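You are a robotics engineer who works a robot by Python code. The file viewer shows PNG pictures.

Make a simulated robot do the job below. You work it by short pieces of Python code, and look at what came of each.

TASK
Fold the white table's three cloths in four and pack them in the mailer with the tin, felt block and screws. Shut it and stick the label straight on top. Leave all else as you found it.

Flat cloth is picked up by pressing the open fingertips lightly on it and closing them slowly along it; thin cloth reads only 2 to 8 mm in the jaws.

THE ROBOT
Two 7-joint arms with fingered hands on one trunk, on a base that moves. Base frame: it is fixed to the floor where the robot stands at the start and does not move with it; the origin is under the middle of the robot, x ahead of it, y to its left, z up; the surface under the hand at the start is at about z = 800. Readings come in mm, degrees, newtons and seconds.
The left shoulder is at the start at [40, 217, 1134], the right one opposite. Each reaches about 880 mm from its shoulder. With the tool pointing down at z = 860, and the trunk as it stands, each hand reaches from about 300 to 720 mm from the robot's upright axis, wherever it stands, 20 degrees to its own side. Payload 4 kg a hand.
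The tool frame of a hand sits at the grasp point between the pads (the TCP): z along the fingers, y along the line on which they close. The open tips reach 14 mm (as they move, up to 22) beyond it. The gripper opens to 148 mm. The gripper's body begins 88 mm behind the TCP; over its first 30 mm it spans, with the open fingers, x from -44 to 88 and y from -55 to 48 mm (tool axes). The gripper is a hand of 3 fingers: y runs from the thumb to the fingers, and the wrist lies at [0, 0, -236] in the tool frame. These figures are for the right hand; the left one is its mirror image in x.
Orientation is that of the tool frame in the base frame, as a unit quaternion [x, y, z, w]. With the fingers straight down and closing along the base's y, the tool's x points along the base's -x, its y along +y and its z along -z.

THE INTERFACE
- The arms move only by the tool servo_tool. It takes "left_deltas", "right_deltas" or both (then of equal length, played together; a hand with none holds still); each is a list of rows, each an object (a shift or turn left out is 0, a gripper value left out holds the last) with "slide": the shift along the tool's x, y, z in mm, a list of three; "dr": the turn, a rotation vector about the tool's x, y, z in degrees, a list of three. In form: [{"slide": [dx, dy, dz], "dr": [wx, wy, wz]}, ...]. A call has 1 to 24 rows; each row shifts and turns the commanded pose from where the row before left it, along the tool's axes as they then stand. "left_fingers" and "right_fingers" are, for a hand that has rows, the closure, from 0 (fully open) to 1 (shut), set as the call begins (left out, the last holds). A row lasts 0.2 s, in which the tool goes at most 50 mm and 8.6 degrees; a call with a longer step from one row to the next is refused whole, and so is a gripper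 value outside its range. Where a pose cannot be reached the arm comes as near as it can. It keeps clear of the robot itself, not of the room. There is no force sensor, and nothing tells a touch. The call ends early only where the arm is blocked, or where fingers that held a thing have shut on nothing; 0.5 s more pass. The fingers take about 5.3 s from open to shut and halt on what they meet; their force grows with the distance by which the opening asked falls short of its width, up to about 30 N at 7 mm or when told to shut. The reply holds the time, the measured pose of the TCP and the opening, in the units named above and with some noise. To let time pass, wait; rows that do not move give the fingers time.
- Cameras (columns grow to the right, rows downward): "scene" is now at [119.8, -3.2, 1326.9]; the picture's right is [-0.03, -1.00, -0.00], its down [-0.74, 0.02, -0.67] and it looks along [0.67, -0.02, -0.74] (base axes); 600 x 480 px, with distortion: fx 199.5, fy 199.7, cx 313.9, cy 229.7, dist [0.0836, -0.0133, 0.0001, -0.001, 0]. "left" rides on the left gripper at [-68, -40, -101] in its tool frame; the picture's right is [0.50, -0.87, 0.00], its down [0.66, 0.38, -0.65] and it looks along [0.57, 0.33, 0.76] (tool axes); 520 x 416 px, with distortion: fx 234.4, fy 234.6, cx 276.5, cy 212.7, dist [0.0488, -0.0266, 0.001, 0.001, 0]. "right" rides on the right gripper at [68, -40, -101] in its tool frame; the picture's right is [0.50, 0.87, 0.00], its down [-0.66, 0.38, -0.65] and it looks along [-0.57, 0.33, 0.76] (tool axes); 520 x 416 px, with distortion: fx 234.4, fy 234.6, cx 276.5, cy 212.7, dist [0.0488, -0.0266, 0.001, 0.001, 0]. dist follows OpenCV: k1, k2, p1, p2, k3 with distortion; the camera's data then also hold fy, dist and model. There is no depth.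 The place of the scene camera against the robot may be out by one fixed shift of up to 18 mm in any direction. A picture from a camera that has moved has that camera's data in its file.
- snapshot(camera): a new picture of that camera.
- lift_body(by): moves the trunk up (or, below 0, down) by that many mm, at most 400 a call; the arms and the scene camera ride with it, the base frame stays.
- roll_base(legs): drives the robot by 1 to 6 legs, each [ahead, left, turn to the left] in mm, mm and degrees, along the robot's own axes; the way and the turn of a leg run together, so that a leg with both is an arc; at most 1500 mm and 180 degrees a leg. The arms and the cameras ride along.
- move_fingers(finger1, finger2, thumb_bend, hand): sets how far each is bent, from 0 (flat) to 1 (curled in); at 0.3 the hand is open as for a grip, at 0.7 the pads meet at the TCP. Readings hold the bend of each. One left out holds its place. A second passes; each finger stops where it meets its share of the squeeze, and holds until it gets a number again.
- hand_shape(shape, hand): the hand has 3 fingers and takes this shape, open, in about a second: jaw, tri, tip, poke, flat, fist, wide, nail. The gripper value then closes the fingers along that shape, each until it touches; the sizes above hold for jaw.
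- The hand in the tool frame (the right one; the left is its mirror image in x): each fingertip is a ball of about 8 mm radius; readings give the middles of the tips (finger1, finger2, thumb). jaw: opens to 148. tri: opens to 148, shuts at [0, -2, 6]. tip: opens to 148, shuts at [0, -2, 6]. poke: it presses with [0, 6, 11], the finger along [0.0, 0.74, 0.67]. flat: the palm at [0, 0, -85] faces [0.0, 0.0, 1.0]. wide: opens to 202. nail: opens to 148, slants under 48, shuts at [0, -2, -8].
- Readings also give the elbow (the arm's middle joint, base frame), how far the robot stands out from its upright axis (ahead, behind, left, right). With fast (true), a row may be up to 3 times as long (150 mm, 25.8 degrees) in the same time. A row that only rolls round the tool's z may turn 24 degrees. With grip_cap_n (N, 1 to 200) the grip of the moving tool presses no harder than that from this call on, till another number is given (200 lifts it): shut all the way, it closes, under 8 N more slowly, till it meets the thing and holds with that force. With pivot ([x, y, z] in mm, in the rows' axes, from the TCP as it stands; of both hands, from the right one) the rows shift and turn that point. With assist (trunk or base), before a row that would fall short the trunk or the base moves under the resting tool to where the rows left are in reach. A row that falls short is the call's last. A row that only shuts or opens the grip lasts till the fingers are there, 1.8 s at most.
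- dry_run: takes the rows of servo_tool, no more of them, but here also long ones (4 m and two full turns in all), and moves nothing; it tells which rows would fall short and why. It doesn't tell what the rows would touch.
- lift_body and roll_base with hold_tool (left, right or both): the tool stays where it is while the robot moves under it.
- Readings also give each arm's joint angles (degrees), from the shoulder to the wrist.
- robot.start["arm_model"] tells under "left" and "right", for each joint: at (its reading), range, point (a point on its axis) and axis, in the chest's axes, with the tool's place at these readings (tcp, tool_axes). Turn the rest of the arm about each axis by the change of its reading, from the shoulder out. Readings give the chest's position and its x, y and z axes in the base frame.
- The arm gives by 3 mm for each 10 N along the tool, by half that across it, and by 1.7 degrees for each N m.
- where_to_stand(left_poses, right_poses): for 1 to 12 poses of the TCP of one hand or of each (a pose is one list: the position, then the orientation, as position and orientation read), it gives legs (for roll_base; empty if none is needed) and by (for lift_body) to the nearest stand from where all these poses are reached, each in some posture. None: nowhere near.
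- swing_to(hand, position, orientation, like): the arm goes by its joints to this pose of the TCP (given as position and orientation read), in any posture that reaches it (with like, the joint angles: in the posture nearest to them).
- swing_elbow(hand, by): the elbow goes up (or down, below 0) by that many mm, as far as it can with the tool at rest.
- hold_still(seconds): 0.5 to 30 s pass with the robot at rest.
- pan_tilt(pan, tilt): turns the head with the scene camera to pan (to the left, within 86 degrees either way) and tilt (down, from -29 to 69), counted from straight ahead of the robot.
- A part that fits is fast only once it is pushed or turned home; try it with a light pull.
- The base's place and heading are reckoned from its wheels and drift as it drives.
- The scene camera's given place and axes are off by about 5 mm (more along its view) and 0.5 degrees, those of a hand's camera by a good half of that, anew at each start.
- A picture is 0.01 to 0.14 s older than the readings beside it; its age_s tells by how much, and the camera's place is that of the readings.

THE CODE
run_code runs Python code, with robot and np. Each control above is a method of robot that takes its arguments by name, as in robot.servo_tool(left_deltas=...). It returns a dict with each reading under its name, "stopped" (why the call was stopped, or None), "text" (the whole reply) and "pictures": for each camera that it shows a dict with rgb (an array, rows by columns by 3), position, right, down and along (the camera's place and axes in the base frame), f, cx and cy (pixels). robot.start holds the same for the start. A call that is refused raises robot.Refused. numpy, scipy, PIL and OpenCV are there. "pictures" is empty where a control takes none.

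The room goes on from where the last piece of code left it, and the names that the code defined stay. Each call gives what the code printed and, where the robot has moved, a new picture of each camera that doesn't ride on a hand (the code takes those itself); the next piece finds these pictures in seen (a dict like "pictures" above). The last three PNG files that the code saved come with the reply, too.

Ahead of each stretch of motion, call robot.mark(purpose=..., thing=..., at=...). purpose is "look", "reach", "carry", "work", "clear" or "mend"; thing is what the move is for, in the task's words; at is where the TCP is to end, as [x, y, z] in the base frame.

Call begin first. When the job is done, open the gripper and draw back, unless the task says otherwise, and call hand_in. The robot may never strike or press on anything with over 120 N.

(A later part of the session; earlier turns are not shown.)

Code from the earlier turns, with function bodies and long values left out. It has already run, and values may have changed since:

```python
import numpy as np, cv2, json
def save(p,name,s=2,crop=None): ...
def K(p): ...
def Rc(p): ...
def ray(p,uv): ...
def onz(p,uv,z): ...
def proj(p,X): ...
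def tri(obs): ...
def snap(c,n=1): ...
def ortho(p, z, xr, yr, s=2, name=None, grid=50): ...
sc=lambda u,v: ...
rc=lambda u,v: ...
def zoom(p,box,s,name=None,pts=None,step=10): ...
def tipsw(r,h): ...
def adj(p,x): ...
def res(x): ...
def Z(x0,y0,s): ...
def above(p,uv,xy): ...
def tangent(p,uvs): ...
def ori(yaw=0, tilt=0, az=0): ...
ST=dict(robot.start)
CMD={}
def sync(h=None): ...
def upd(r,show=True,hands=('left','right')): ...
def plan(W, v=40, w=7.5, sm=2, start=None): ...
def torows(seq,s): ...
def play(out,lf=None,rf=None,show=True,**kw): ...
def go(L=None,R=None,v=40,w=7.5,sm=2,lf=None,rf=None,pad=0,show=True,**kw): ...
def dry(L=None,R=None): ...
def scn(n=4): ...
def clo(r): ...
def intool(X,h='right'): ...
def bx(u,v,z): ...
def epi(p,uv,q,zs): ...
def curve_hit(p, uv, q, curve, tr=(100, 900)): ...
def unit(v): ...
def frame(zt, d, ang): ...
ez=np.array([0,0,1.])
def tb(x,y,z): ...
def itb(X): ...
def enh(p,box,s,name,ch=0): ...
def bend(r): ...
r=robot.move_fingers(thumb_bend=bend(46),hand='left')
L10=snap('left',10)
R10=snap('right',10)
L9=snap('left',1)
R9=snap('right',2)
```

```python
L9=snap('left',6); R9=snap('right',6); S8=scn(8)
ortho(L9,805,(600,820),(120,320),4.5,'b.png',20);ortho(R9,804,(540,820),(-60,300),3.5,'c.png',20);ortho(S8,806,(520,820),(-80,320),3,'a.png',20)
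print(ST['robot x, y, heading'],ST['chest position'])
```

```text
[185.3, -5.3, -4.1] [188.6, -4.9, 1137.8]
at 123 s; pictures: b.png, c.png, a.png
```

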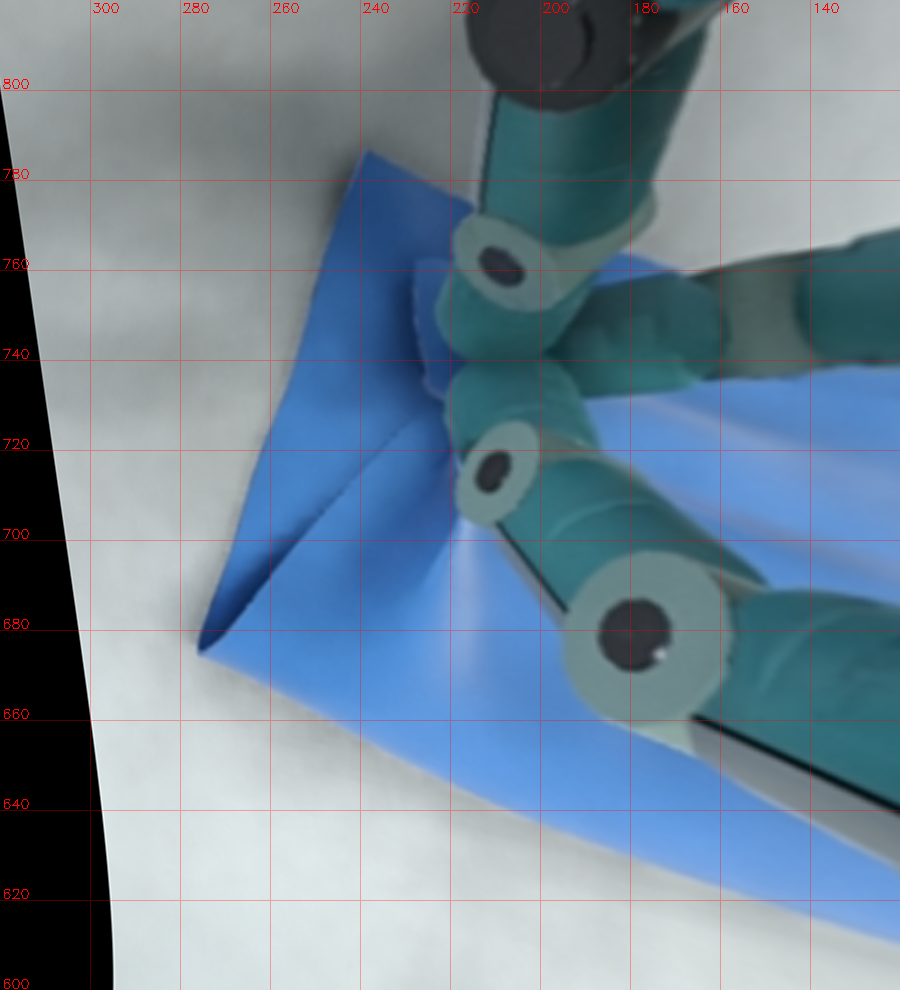

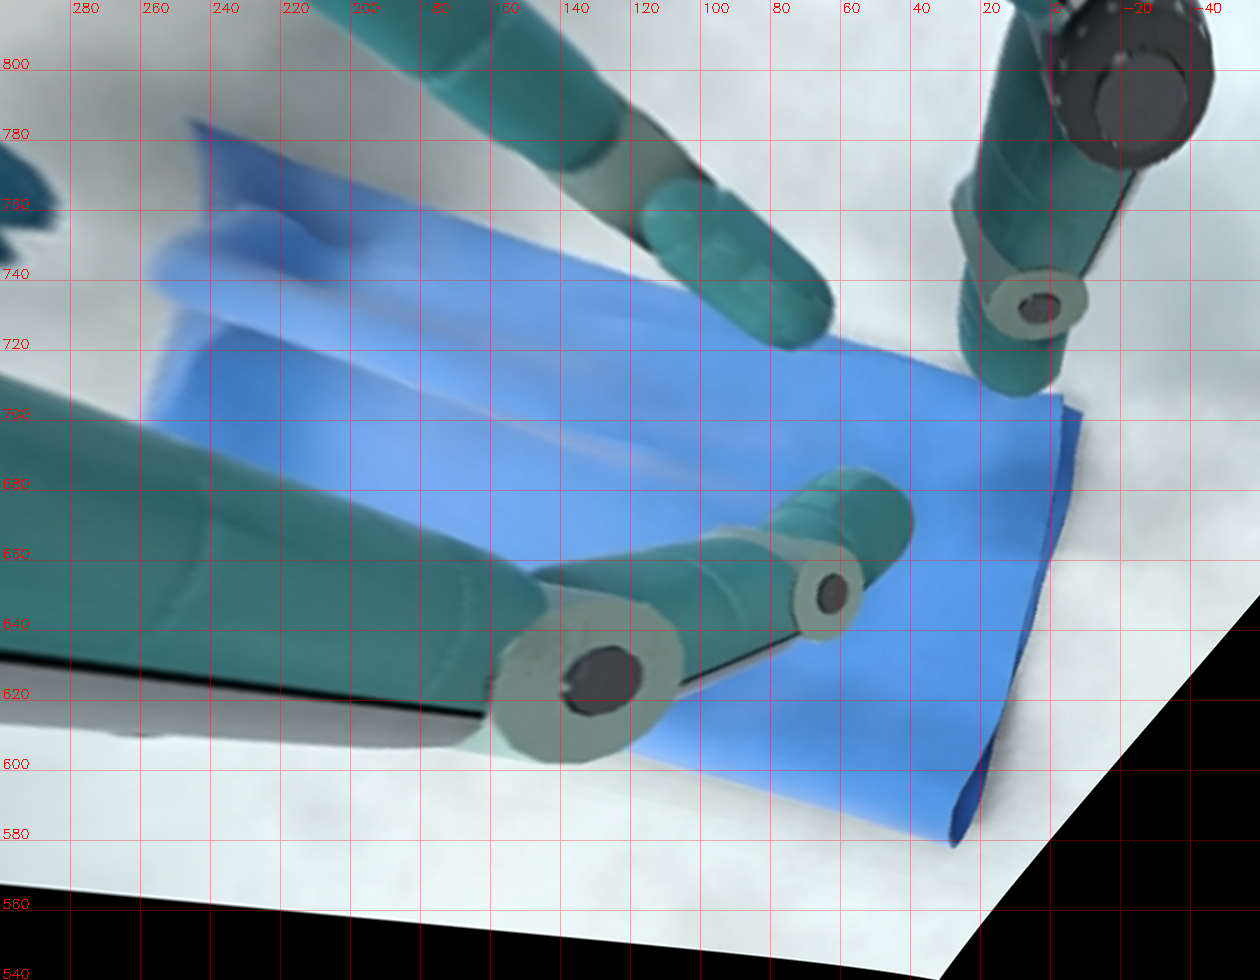

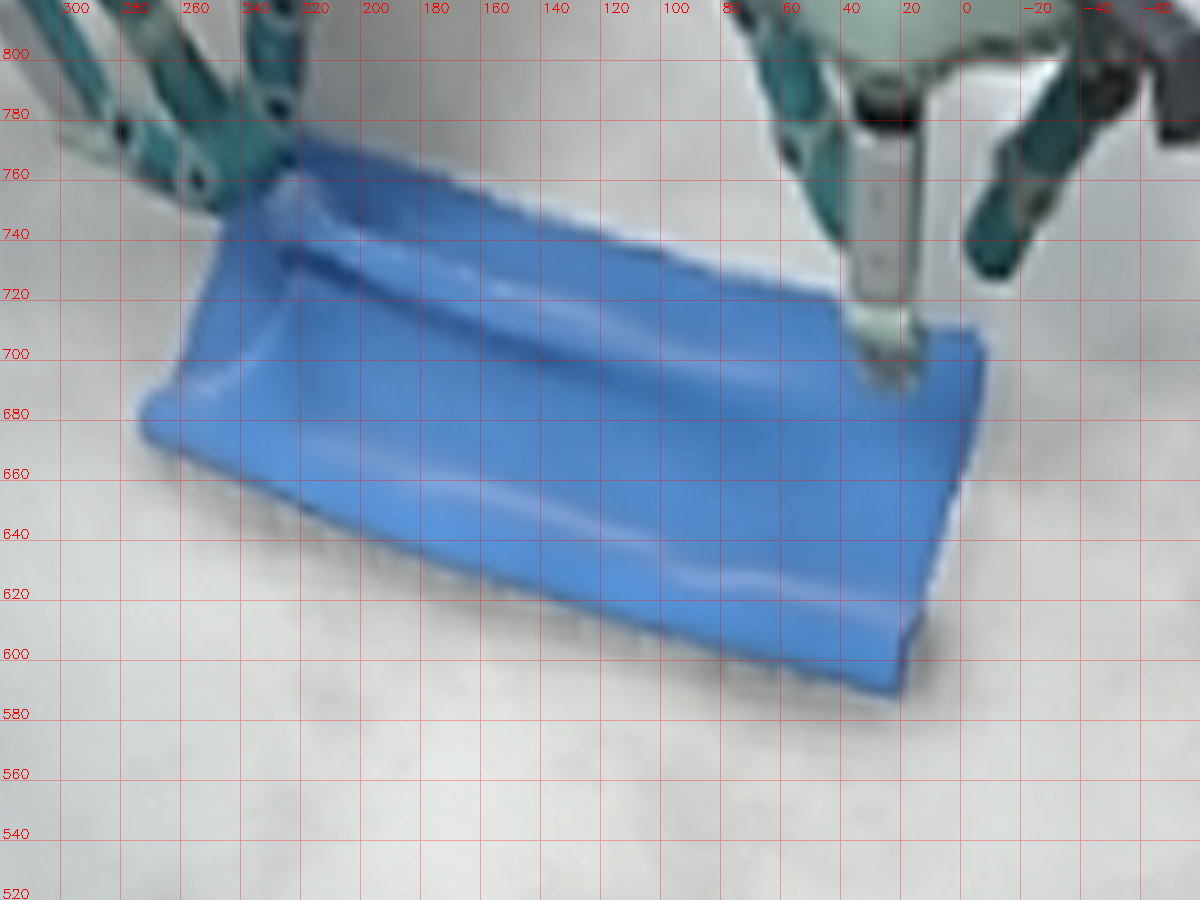

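```python
r=robot.move_fingers(finger1=bend(42),finger2=bend(42),thumb_bend=bend(10),hand='left'); upd(r,False)
robot.mark(purpose='mend',thing='blue cloth',at=[741,216,811])
go(L=[([741,216,830],ori(120,3,270)),([741,216,810.5],None)],v=[25,8],grip_cap_n=200); print(ST['left_fingertips'])
L9=snap('left',1); zoom(L9,(100,20,460,380),2.5,'a.png')
r=robot.move_fingers(thumb_bend=bend(44),hand='left'); upd(r,True,['left']); print(ST['left_fingertips'])
L9=snap('left',2); zoom(L9,(100,20,460,380),2.5,'b.png'); ortho(L9,804,(620,820),(140,320),5,'c.png',20)
```

```text
t=125.7 left p=[740.7, 216.7, 816.9] err=[-0.3  0.7  6.4] ang=0.2 w=35.3 bend=[0.51, 0.51, 0.67] q=[76.2, 43.2, -82.9, 88.3, -130.0, 102.5, 46.6] el=[531.0, 416.0, 1074.0]
[[-37.9, 22.6, 5.2], [36.5, 21.7, 6.2], [0.3, -12.1, 4.5]]
t=126.7 left p=[741.1, 215.5, 816.8] err=[ 0.1 -0.5  6.3] ang=0.2 w=55.3 bend=[0.52, 0.51, 0.51] q=[76.2, 43.1, -82.9, 88.3, -130.1, 102.5, 46.6] el=[532.0, 416.0, 1074.0]
[[-35.7, 19.8, 4.6], [36.5, 21.7, 6.2], [-0.1, -40.3, 4.6]]
at 127 s; pictures: scene, a.png, b.png, c.png
```

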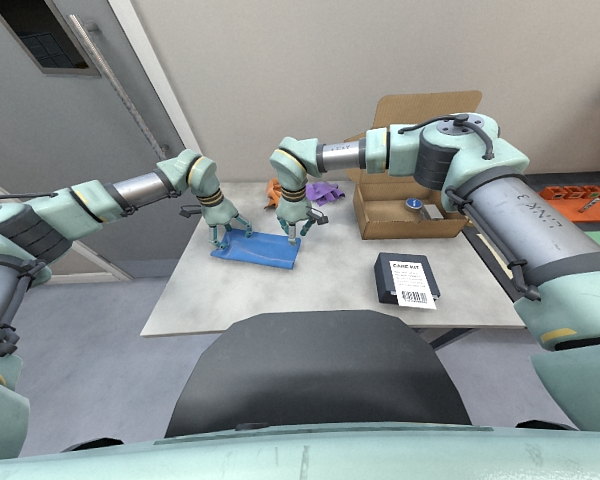

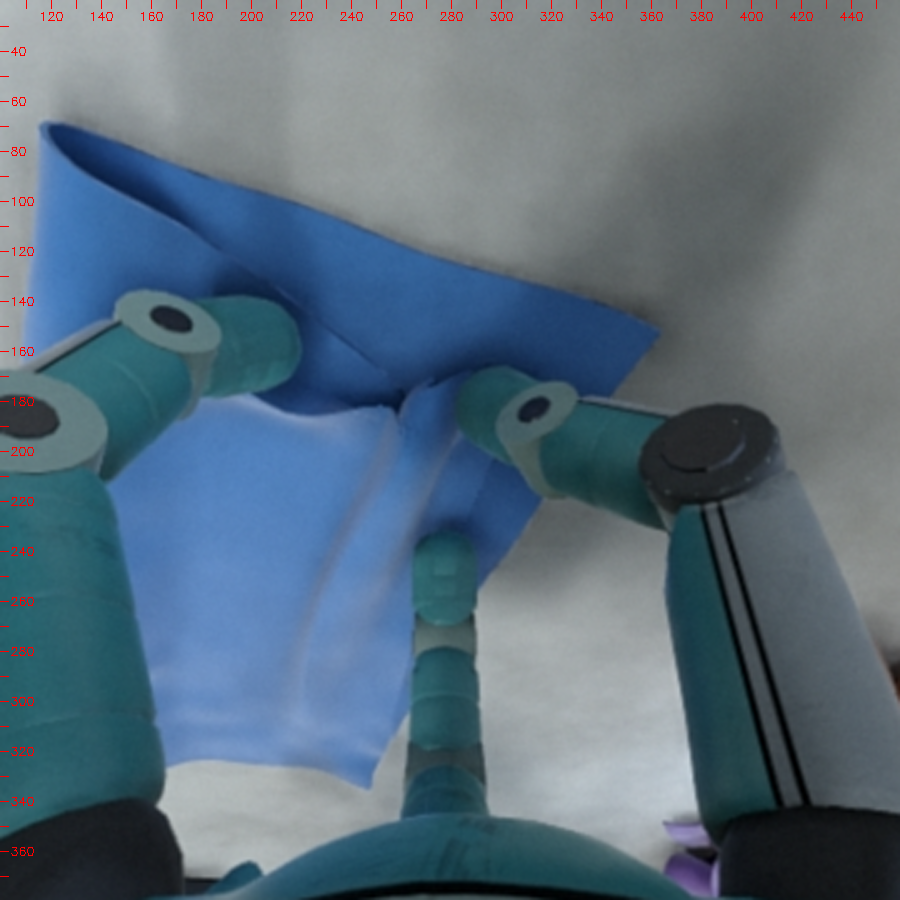

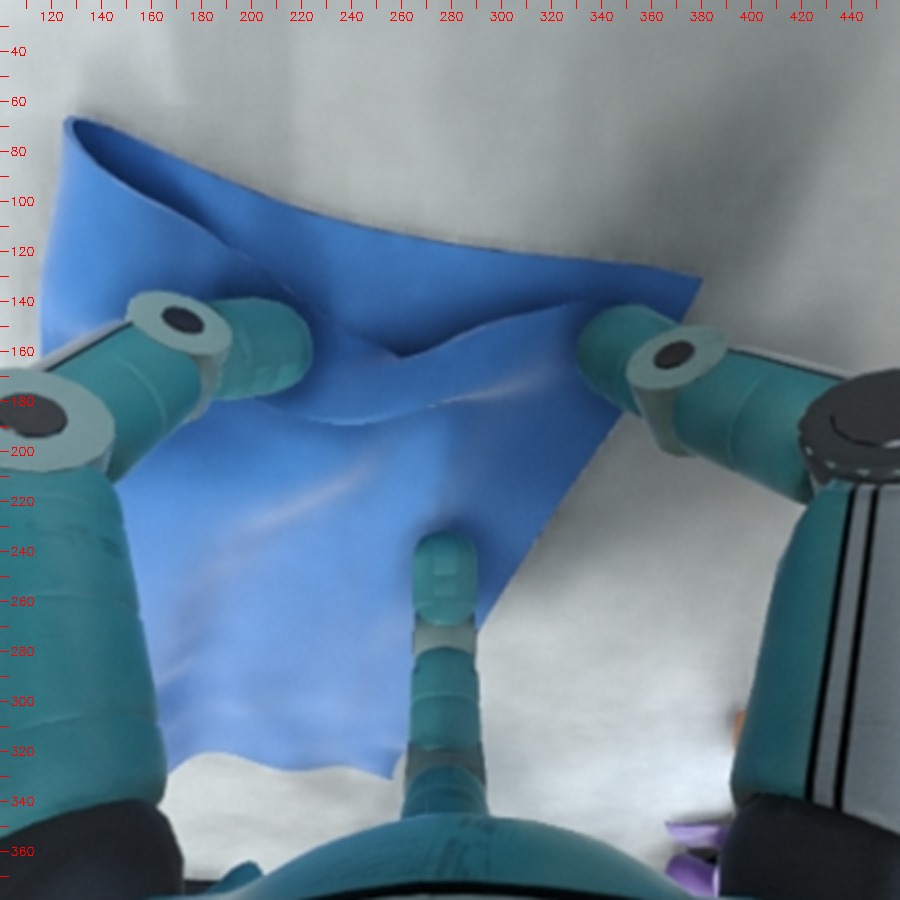

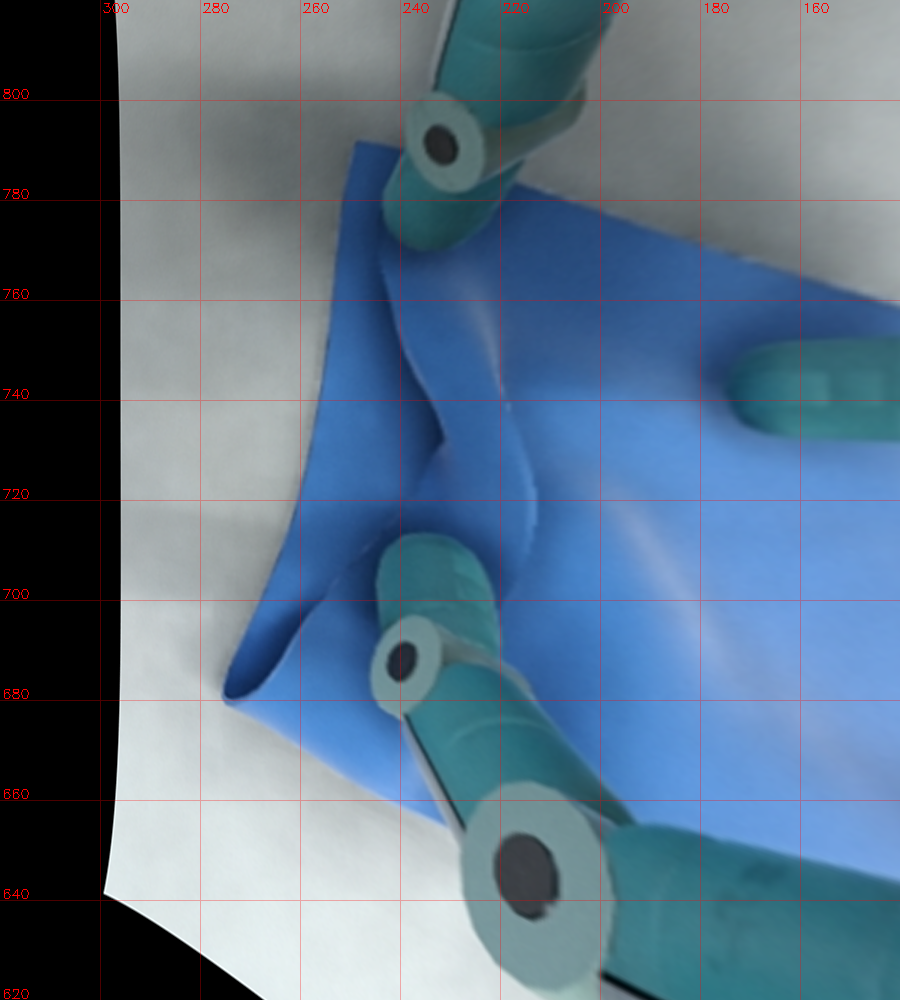

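```python
go(L=[([741,216,835],None),([735,220,880],ori(135))],v=[15,25],lf=None)
L9=snap('left',4); R9=snap('right',4); S8=scn(6)
ortho(L9,805,(600,840),(100,320),4.5,'b.png',20);ortho(R9,804,(540,840),(-60,300),3.3,'c.png',20);ortho(S8,806,(520,840),(-80,320),3,'a.png',20)
```

```text
t=128.5 left p=[734.7, 221.2, 881.3] err=[-0.3  1.2  1.3] ang=0.3 w=61.2 bend=[0.51, 0.51, 0.5] q=[83.5, 44.1, -83.0, 92.7, -132.2, 113.2, 60.0] el=[534.0, 420.0, 1110.0]
at 129 s; pictures: scene, b.png, c.png, a.png
```

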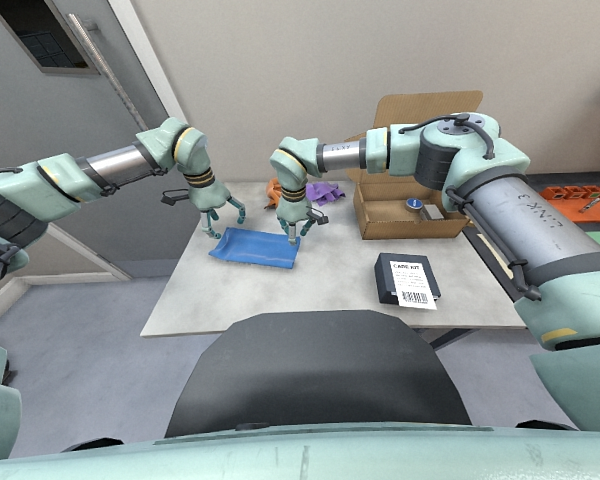

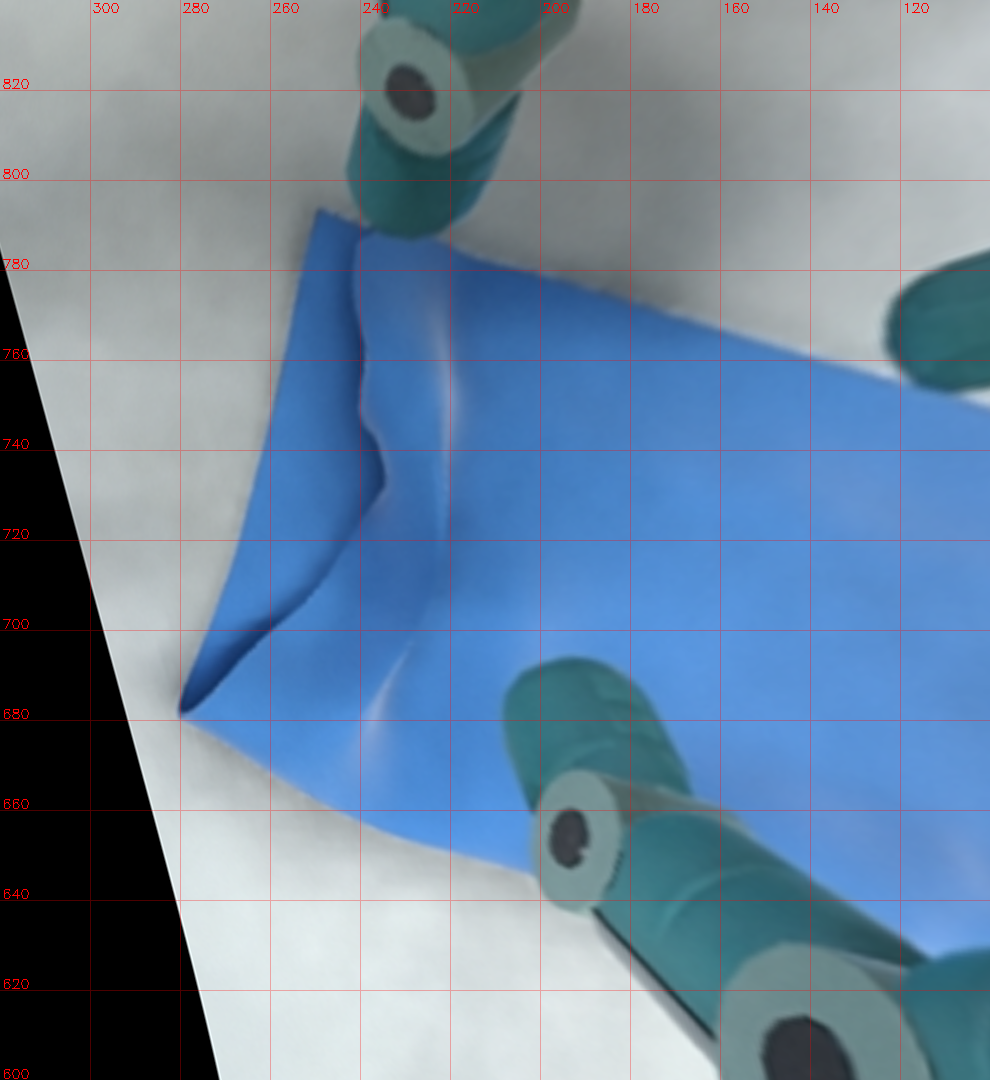

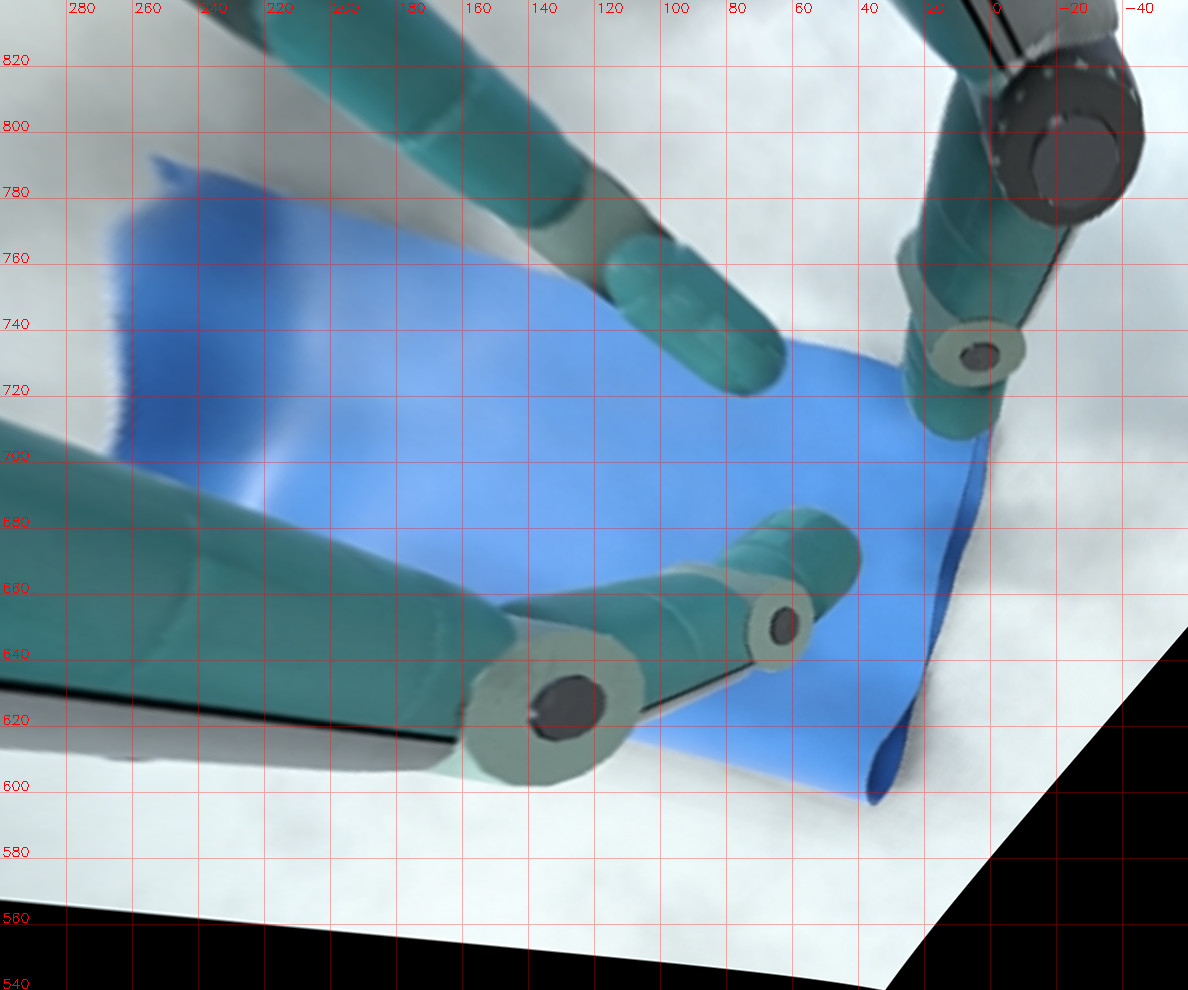

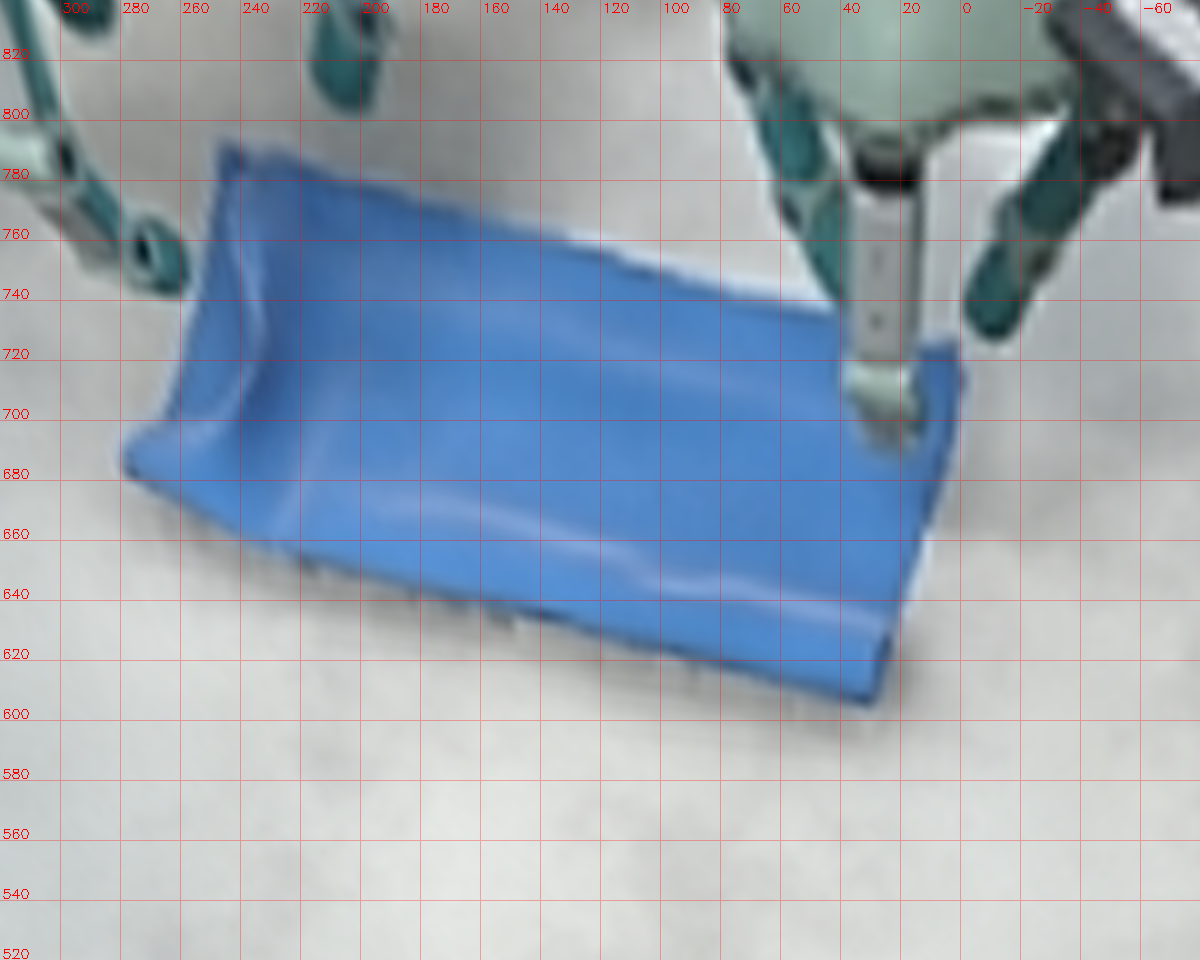

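```python
def caps(h,p,R,r):
    # capsules (a,b,radius) of a hand with tips at radius r
    rp=np.interp(r,[8,34,58,82],[50,62,70,70]); zp=np.interp(r,[8,58],[-35,-42]); rd=np.interp(r,[8,34,58,82],[26,50,70,80]); out=[]
    for a_ in (30,150,270):
        d=np.array([np.cos(np.radians(a_)),np.sin(np.radians(a_)),0])
        pts=[d*40+[0,0,-92],d*rp+[0,0,zp],d*rd+[0,0,-9],d*r+[0,0,6]]
        for i,rad in enumerate((11,10,8.5)): out.append((pts[i],pts[i+1],rad))
    sx=1 if h=='right' else -1
    out+=[(np.array([0,0,-125.]),np.array([0,0,-135.]),50),(np.array([0,0,-140.]),np.array([0,0,-200.]),38),(np.array([0,0,-230.]),np.array([0,0,-250.]),62),(np.array([sx*68,-40,-108.]),np.array([sx*78,-46,-122.]),22)]
    return [(np.array(p)+R.apply(a_),np.array(p)+R.apply(b_),rad) for a_,b_,rad in out]
def cpts(C,n=7):
    P_=np.concatenate([np.linspace(a_,b_,n) for a_,b_,_ in C]); return P_,np.repeat([c_[2] for c_ in C],n)
def gap(C1,C2):
    A,ra_=cpts(C1);B,rb_=cpts(C2); D=np.linalg.norm(A[:,None]-B[None],axis=2)-ra_[:,None]-rb_[None]; i,j=np.unravel_index(D.argmin(),D.shape); return round(float(D.min()),1),i//7,j//7
N0=np.array([598,35,0.]); F0=np.array([722,0,0.]); e1=unit(F0-N0); e2=np.array([-e1[1],e1[0],0])
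In=N0+18*e1+42*e2; If=F0-22*e1+42*e2
Pn=In-8*e2
for yaw in (44,29,14):
  for t,az in ((25,-16),(30,0),(35,-16),(35,10),(40,0)):
    Rn=ori(yaw,t,az); pn=Pn+814*ez-Rn.apply([0,0,6])
    print(yaw,t,az,[gap(caps('right',pn,Rn,8),caps('left',If-r_*e2+816*ez,ori(44),r_)) for r_ in (34,8)])
```

```text
44 25 -16 [(12.3, np.int64(6), np.int64(0)), (4.6, np.int64(6), np.int64(0))]
44 30 0 [(8.1, np.int64(6), np.int64(0)), (7.7, np.int64(6), np.int64(0))]
44 35 -16 [(18.8, np.int64(6), np.int64(0)), (14.4, np.int64(7), np.int64(0))]
44 35 10 [(5.0, np.int64(6), np.int64(0)), (9.5, np.int64(7), np.int64(0))]
44 40 0 [(13.1, np.int64(6), np.int64(0)), (14.9, np.int64(7), np.int64(0))]
29 25 -16 [(8.8, np.int64(6), np.int64(0)), (12.0, np.int64(7), np.int64(0))]
29 30 0 [(6.0, np.int64(6), np.int64(0)), (14.3, np.int64(7), np.int64(0))]
29 35 -16 [(16.5, np.int64(6), np.int64(0)), (18.6, np.int64(7), np.int64(0))]
29 35 10 [(3.7, np.int64(6), np.int64(0)), (16.2, np.int64(7), np.int64(0))]
29 40 0 [(11.7, np.int64(6), np.int64(0)), (19.9, np.int64(7), np.int64(0))]
14 25 -16 [(11.5, np.int64(6), np.int64(0)), (20.2, np.int64(7), np.int64(0))]
14 30 0 [(10.4, np.int64(6), np.int64(0)), (22.6, np.int64(7), np.int64(0))]
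14 35 -16 [(19.2, np.int64(6), np.int64(0)), (25.1, np.int64(7), np.int64(0))]
14 35 10 [(10.5, np.int64(6), np.int64(0)), (24.6, np.int64(7), np.int64(0))]
14 40 0 [(16.7, np.int64(6), np.int64(0)), (26.8, np.int64(7), np.int64(0))]
at 129 s; pictures: none, as the robot has not moved
```

```python
robot.mark(purpose='reach',thing='blue cloth',at=(In-34*e2+814*ez).tolist())
Rn=ori(44,2.5,74); c0=In-34*e2
go(L=[([775,190,900],ori(95)),([765,165,900],ori(60))],R=[(c0+862*ez,Rn),(c0+840*ez,None)],v=30,w=8,rf=clo(34),lf=clo(34),grip_cap_n=200)
R9=snap('right',2); ortho(R9,804,(540,760),(-40,140),5,'a.png',20)
print(tipsw(ST,'right'))
```

```text
t=132.1 left p=[764.8, 165.4, 901.4] err=[-0.2  0.4  1.4] ang=0.3 w=52.5 bend=[0.56, 0.56, 0.56] q=[92.6, 34.5, -94.1, 83.3, -121.1, 105.9, -11.1] el=[567.0, 367.0, 1151.0]
t=132.1 right p=[616.4, 37.0, 841.7] err=[-1.1 -0.8  1.7] ang=0.2 w=51.4 bend=[0.56, 0.56, 0.56] q=[93.8, 3.1, -105.7, 96.9, -113.7, 85.3, 110.5] el=[574.0, -241.0, 1155.0]
[[583.1  29.3 834.9]
 [625.3  69.5 837.3]
 [639.8  13.1 834.7]]
at 132 s; pictures: scene, a.png
```

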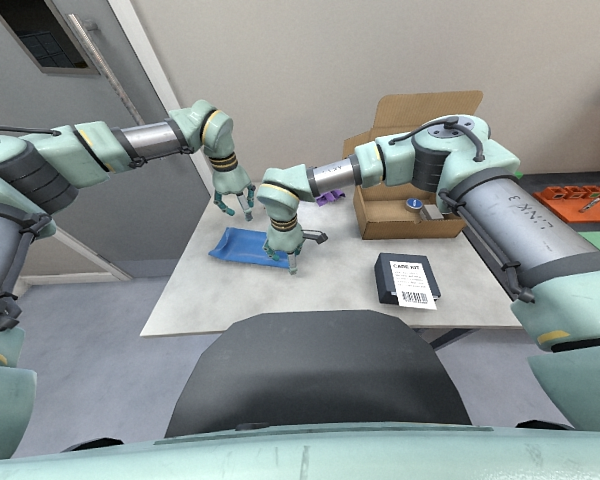

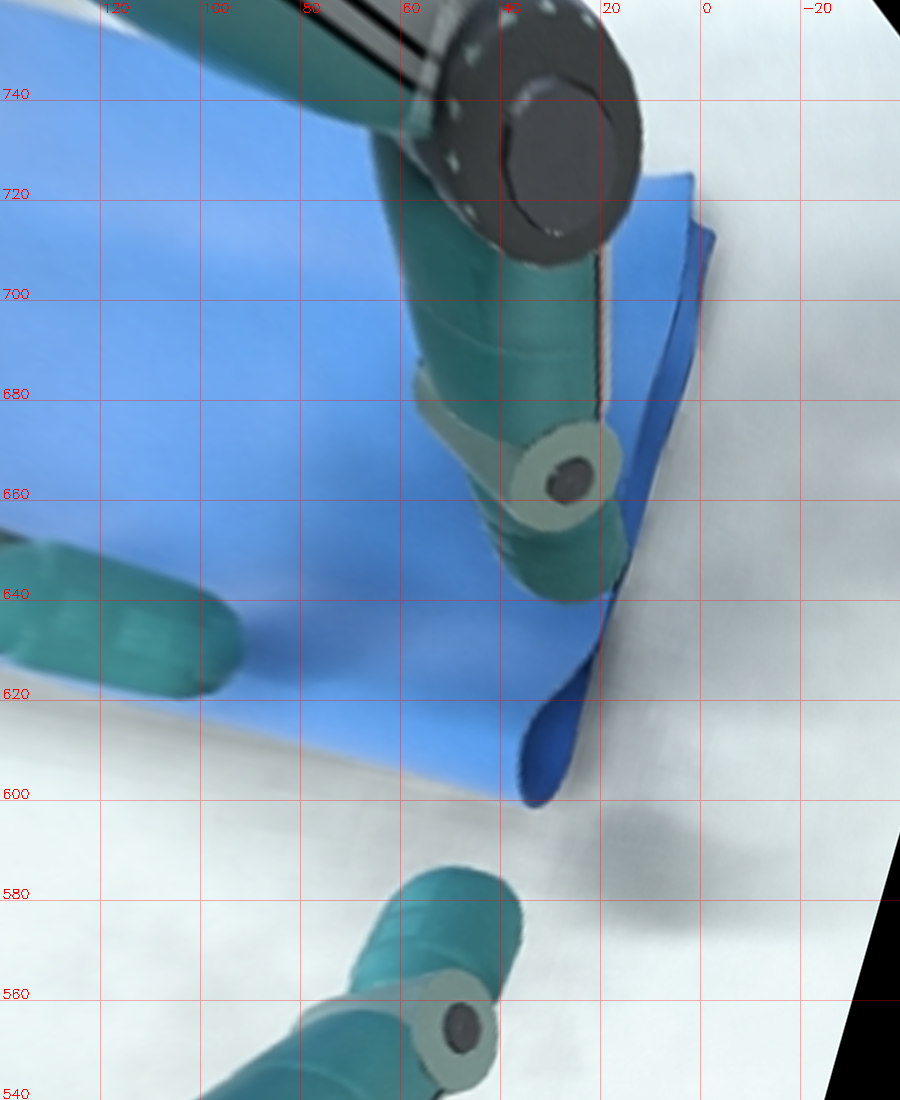

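```python
def gather(h,c,d,r0,z=813.5,cap=5,r1=14):
    # tips on the table round centre c; one tip on the cloth toward d stays in place while the hand closes
    k={'left':'L','right':'R'}[h]; f={'left':'lf','right':'rf'}[h]; c=np.array([c[0],c[1],0.])
    go(**{k:[(c+z*ez,None)]},v=10); print('touch',tipsw(ST,h).tolist().__len__(),tipsw(ST,h)[:,2])
    go(**{k:[(c+(r0-r1)*d+z*ez,None)],f:clo(r1)},v=2.8,sm=0,grip_cap_n=12)
    p1=snap(h,1)
    go(**{k:[(c+(r0-r1+2)*d+(z+1.5)*ez,None)],f:1.0},v=0.7,sm=0,grip_cap_n=cap); print(ST[h+'_fingertips'])
    return p1
c0=c0-5*e2+4*e1
robot.mark(purpose='reach',thing='blue cloth',at=(c0+814*ez).tolist())
p1=gather('right',c0,e2,34)
zoom(p1,(160,80,420,300),4,'a.png'); R9=snap('right',1); zoom(R9,(160,80,420,300),4,'b.png')
```

```text
t=133.4 right p=[618.9, 31.3, 816.1] err=[-1.1 -0.6  2.6] ang=0.2 w=51.8 bend=[0.56, 0.56, 0.56] q=[91.2, 3.5, -107.3, 95.9, -115.6, 83.5, 110.6] el=[574.0, -243.0, 1137.0]
touch 3 [809.1 811.6 809.1]
t=135.6 right p=[624.3, 50.7, 815.4] err=[-1.1 -0.5  1.9] ang=0.2 w=15.4 bend=[0.71, 0.71, 0.66] q=[90.8, 0.5, -106.9, 92.0, -114.9, 83.8, 109.4] el=[574.0, -224.0, 1135.0]
t=136.9 right p=[624.8, 53.3, 817.1] err=[-1.2  0.2  2.1] ang=0.2 w=12.2 bend=[0.7, 0.7, 0.67] q=[90.9, 0.1, -106.8, 91.6, -114.7, 84.0, 109.3] el=[574.0, -222.0, 1136.0]
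[[9.3, 4.4, 3.8], [-7.6, 5.0, 4.4], [0.3, -11.4, 4.9]]
at 137 s; pictures: scene, a.png, b.png
```

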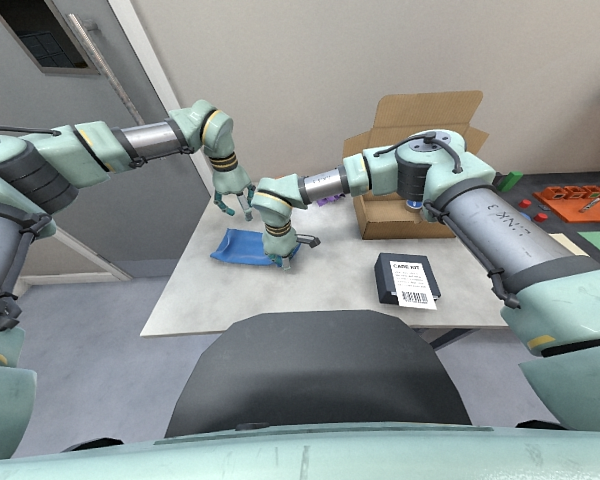

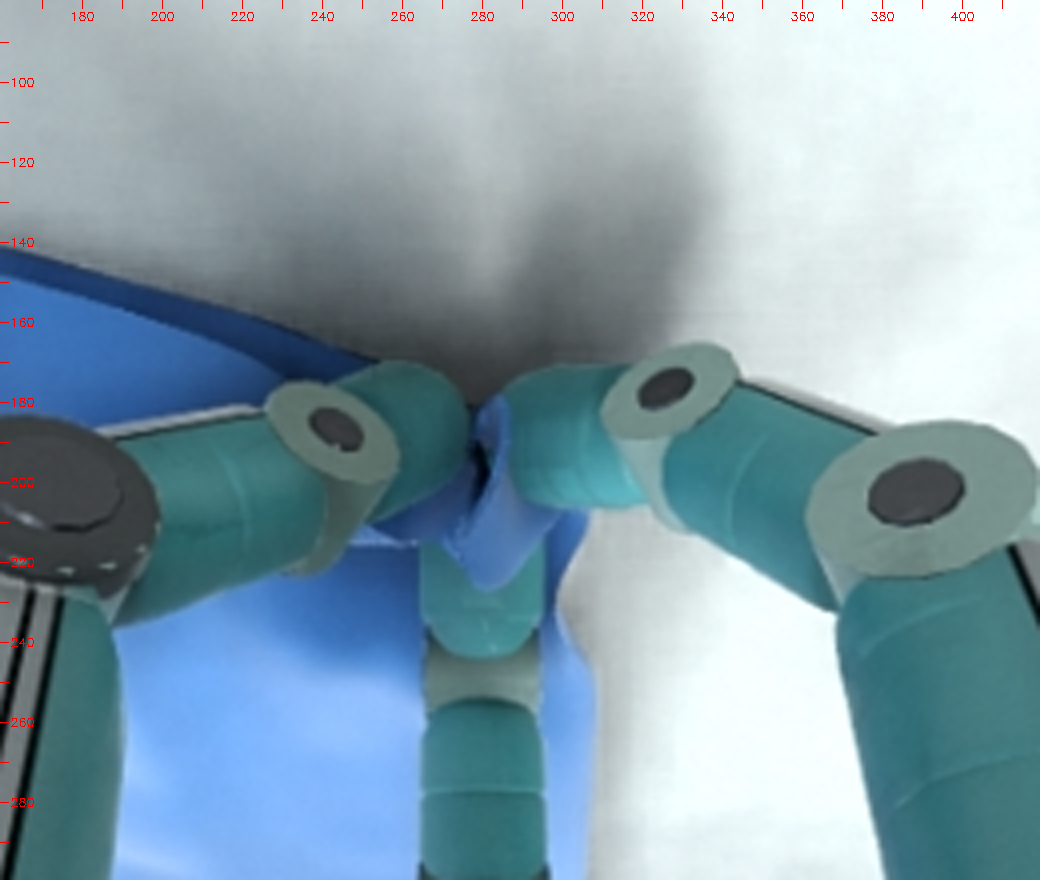

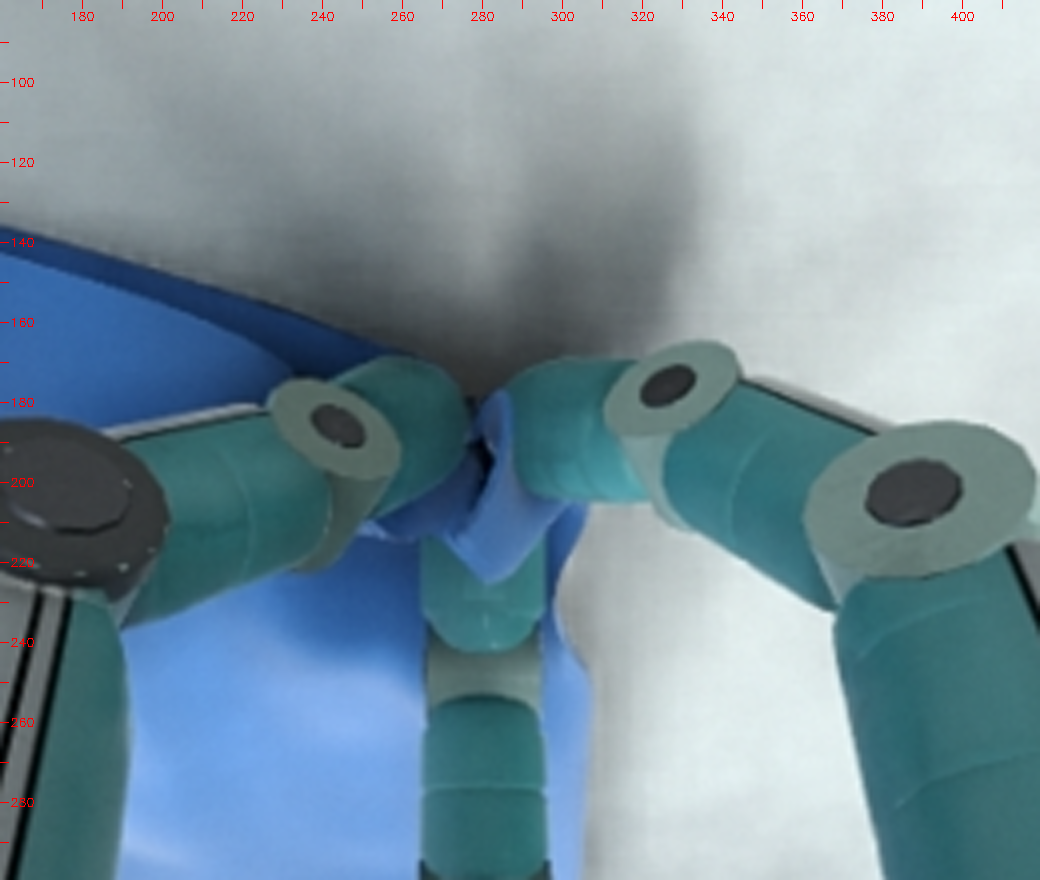

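```python
def tcp(tip,R): return np.array(tip,float)-R.apply([0,0,6])
Rn2=ori(20,29,-16); pn=CMD['right'][0]*[1,1,0]+818*ez
cf=If-34*e2-4*e2
WL=[([750,90,895],ori(50)),(cf+6*e1+850*ez,ori(44,2.5,74))]; WR=[(tcp(pn,Rn2),Rn2),(None,None)]
dry(L=WL+[(cf+814*ez,None),(cf+22*e2+814*ez,None)],R=WR+[(None,None)]*2)
robot.mark(purpose='reach',thing='blue cloth',at=(cf+814*ez).tolist())
go(L=WL,R=WR,v=28,w=8)
L9=snap('left',3); ortho(L9,804,(580,800),(-60,140),5,'a.png',20)
print(tipsw(ST,'left'), cf)
```

```text
every row is in reach
left fingertips at the last pose, as now bent (base frame): [[717.0, 64.0, 810.0], [675.0, 24.0, 808.0], [731.0, 7.0, 808.0]]
right fingertips at the last pose, as now bent (base frame): [[615.0, 55.0, 817.0], [629.0, 61.0, 823.0], [628.0, 42.0, 824.0]]
t=139.5 left p=[707.8, 8.4, 851.4] err=[0.1 0.2 1.4] ang=0.4 w=52.5 bend=[0.56, 0.56, 0.56] q=[87.1, 16.5, -94.9, 87.3, -126.5, 104.1, -3.3] el=[600.0, 258.0, 1120.0]
t=139.5 right p=[621.8, 53.5, 824.8] err=[-1.4 -0.4  1.6] ang=0.3 w=11.2 bend=[0.7, 0.7, 0.67] q=[96.0, -10.6, -116.3, 105.6, -144.8, 97.6, 158.9] el=[567.0, -156.0, 1164.0]
[[716.9  42.  847.2]
 [675.5  -0.3 844.8]
 [731.5 -15.4 844.9]] [701.9   9.8   0. ]
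at 140 s; pictures: scene, a.png
```

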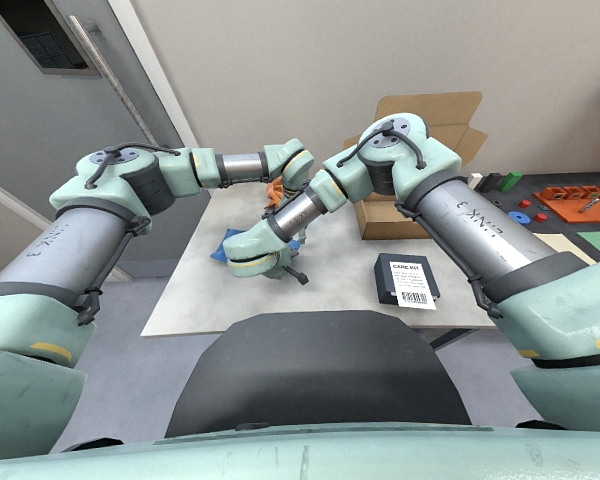

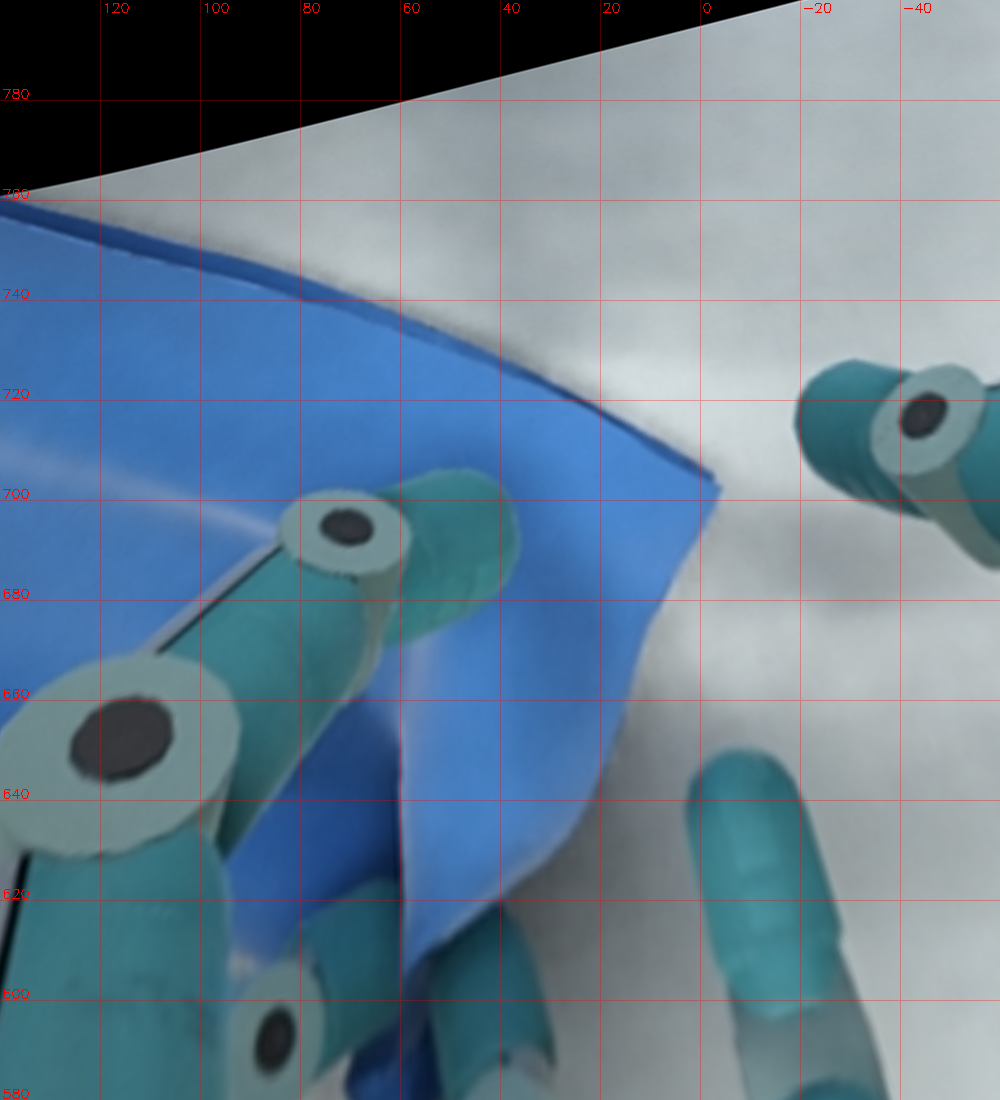

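```python
R9=snap('right',3)
X,U=epi(L9,proj(L9,[[703,-3,804]])[0],R9,[802,806,810,815,820]); print(X,U)
zoom(R9,(0,0,400,320),3.2,'a.png',U)
d=np.array([np.cos(np.radians(64)),np.sin(np.radians(64)),0]); dn=np.array([-d[1],d[0],0])
cf=np.array([704,-2,0.])+20*dn+(40-33)*d
for r_ in (33,20,9): print(gap(caps('right',CMD['right'][0],CMD['right'][1],9),caps('left',cf+(33-r_)*d+815*ez,ori(34,2.5,64),r_)))
```

```text
[[701.9  -3.4 802. ]
 [704.1  -2.6 806. ]
 [706.2  -1.9 810. ]
 [708.9  -1.  815. ]
 [711.5  -0.1 820. ]] [[171.3 146.7]
 [167.5 151.5]
 [163.6 156.4]
 [158.7 162.5]
 [153.8 168.6]]
(-8.8, np.int64(7), np.int64(0))
(-5.7, np.int64(7), np.int64(0))
(3.0, np.int64(7), np.int64(0))
at 140 s; pictures: a.png
```

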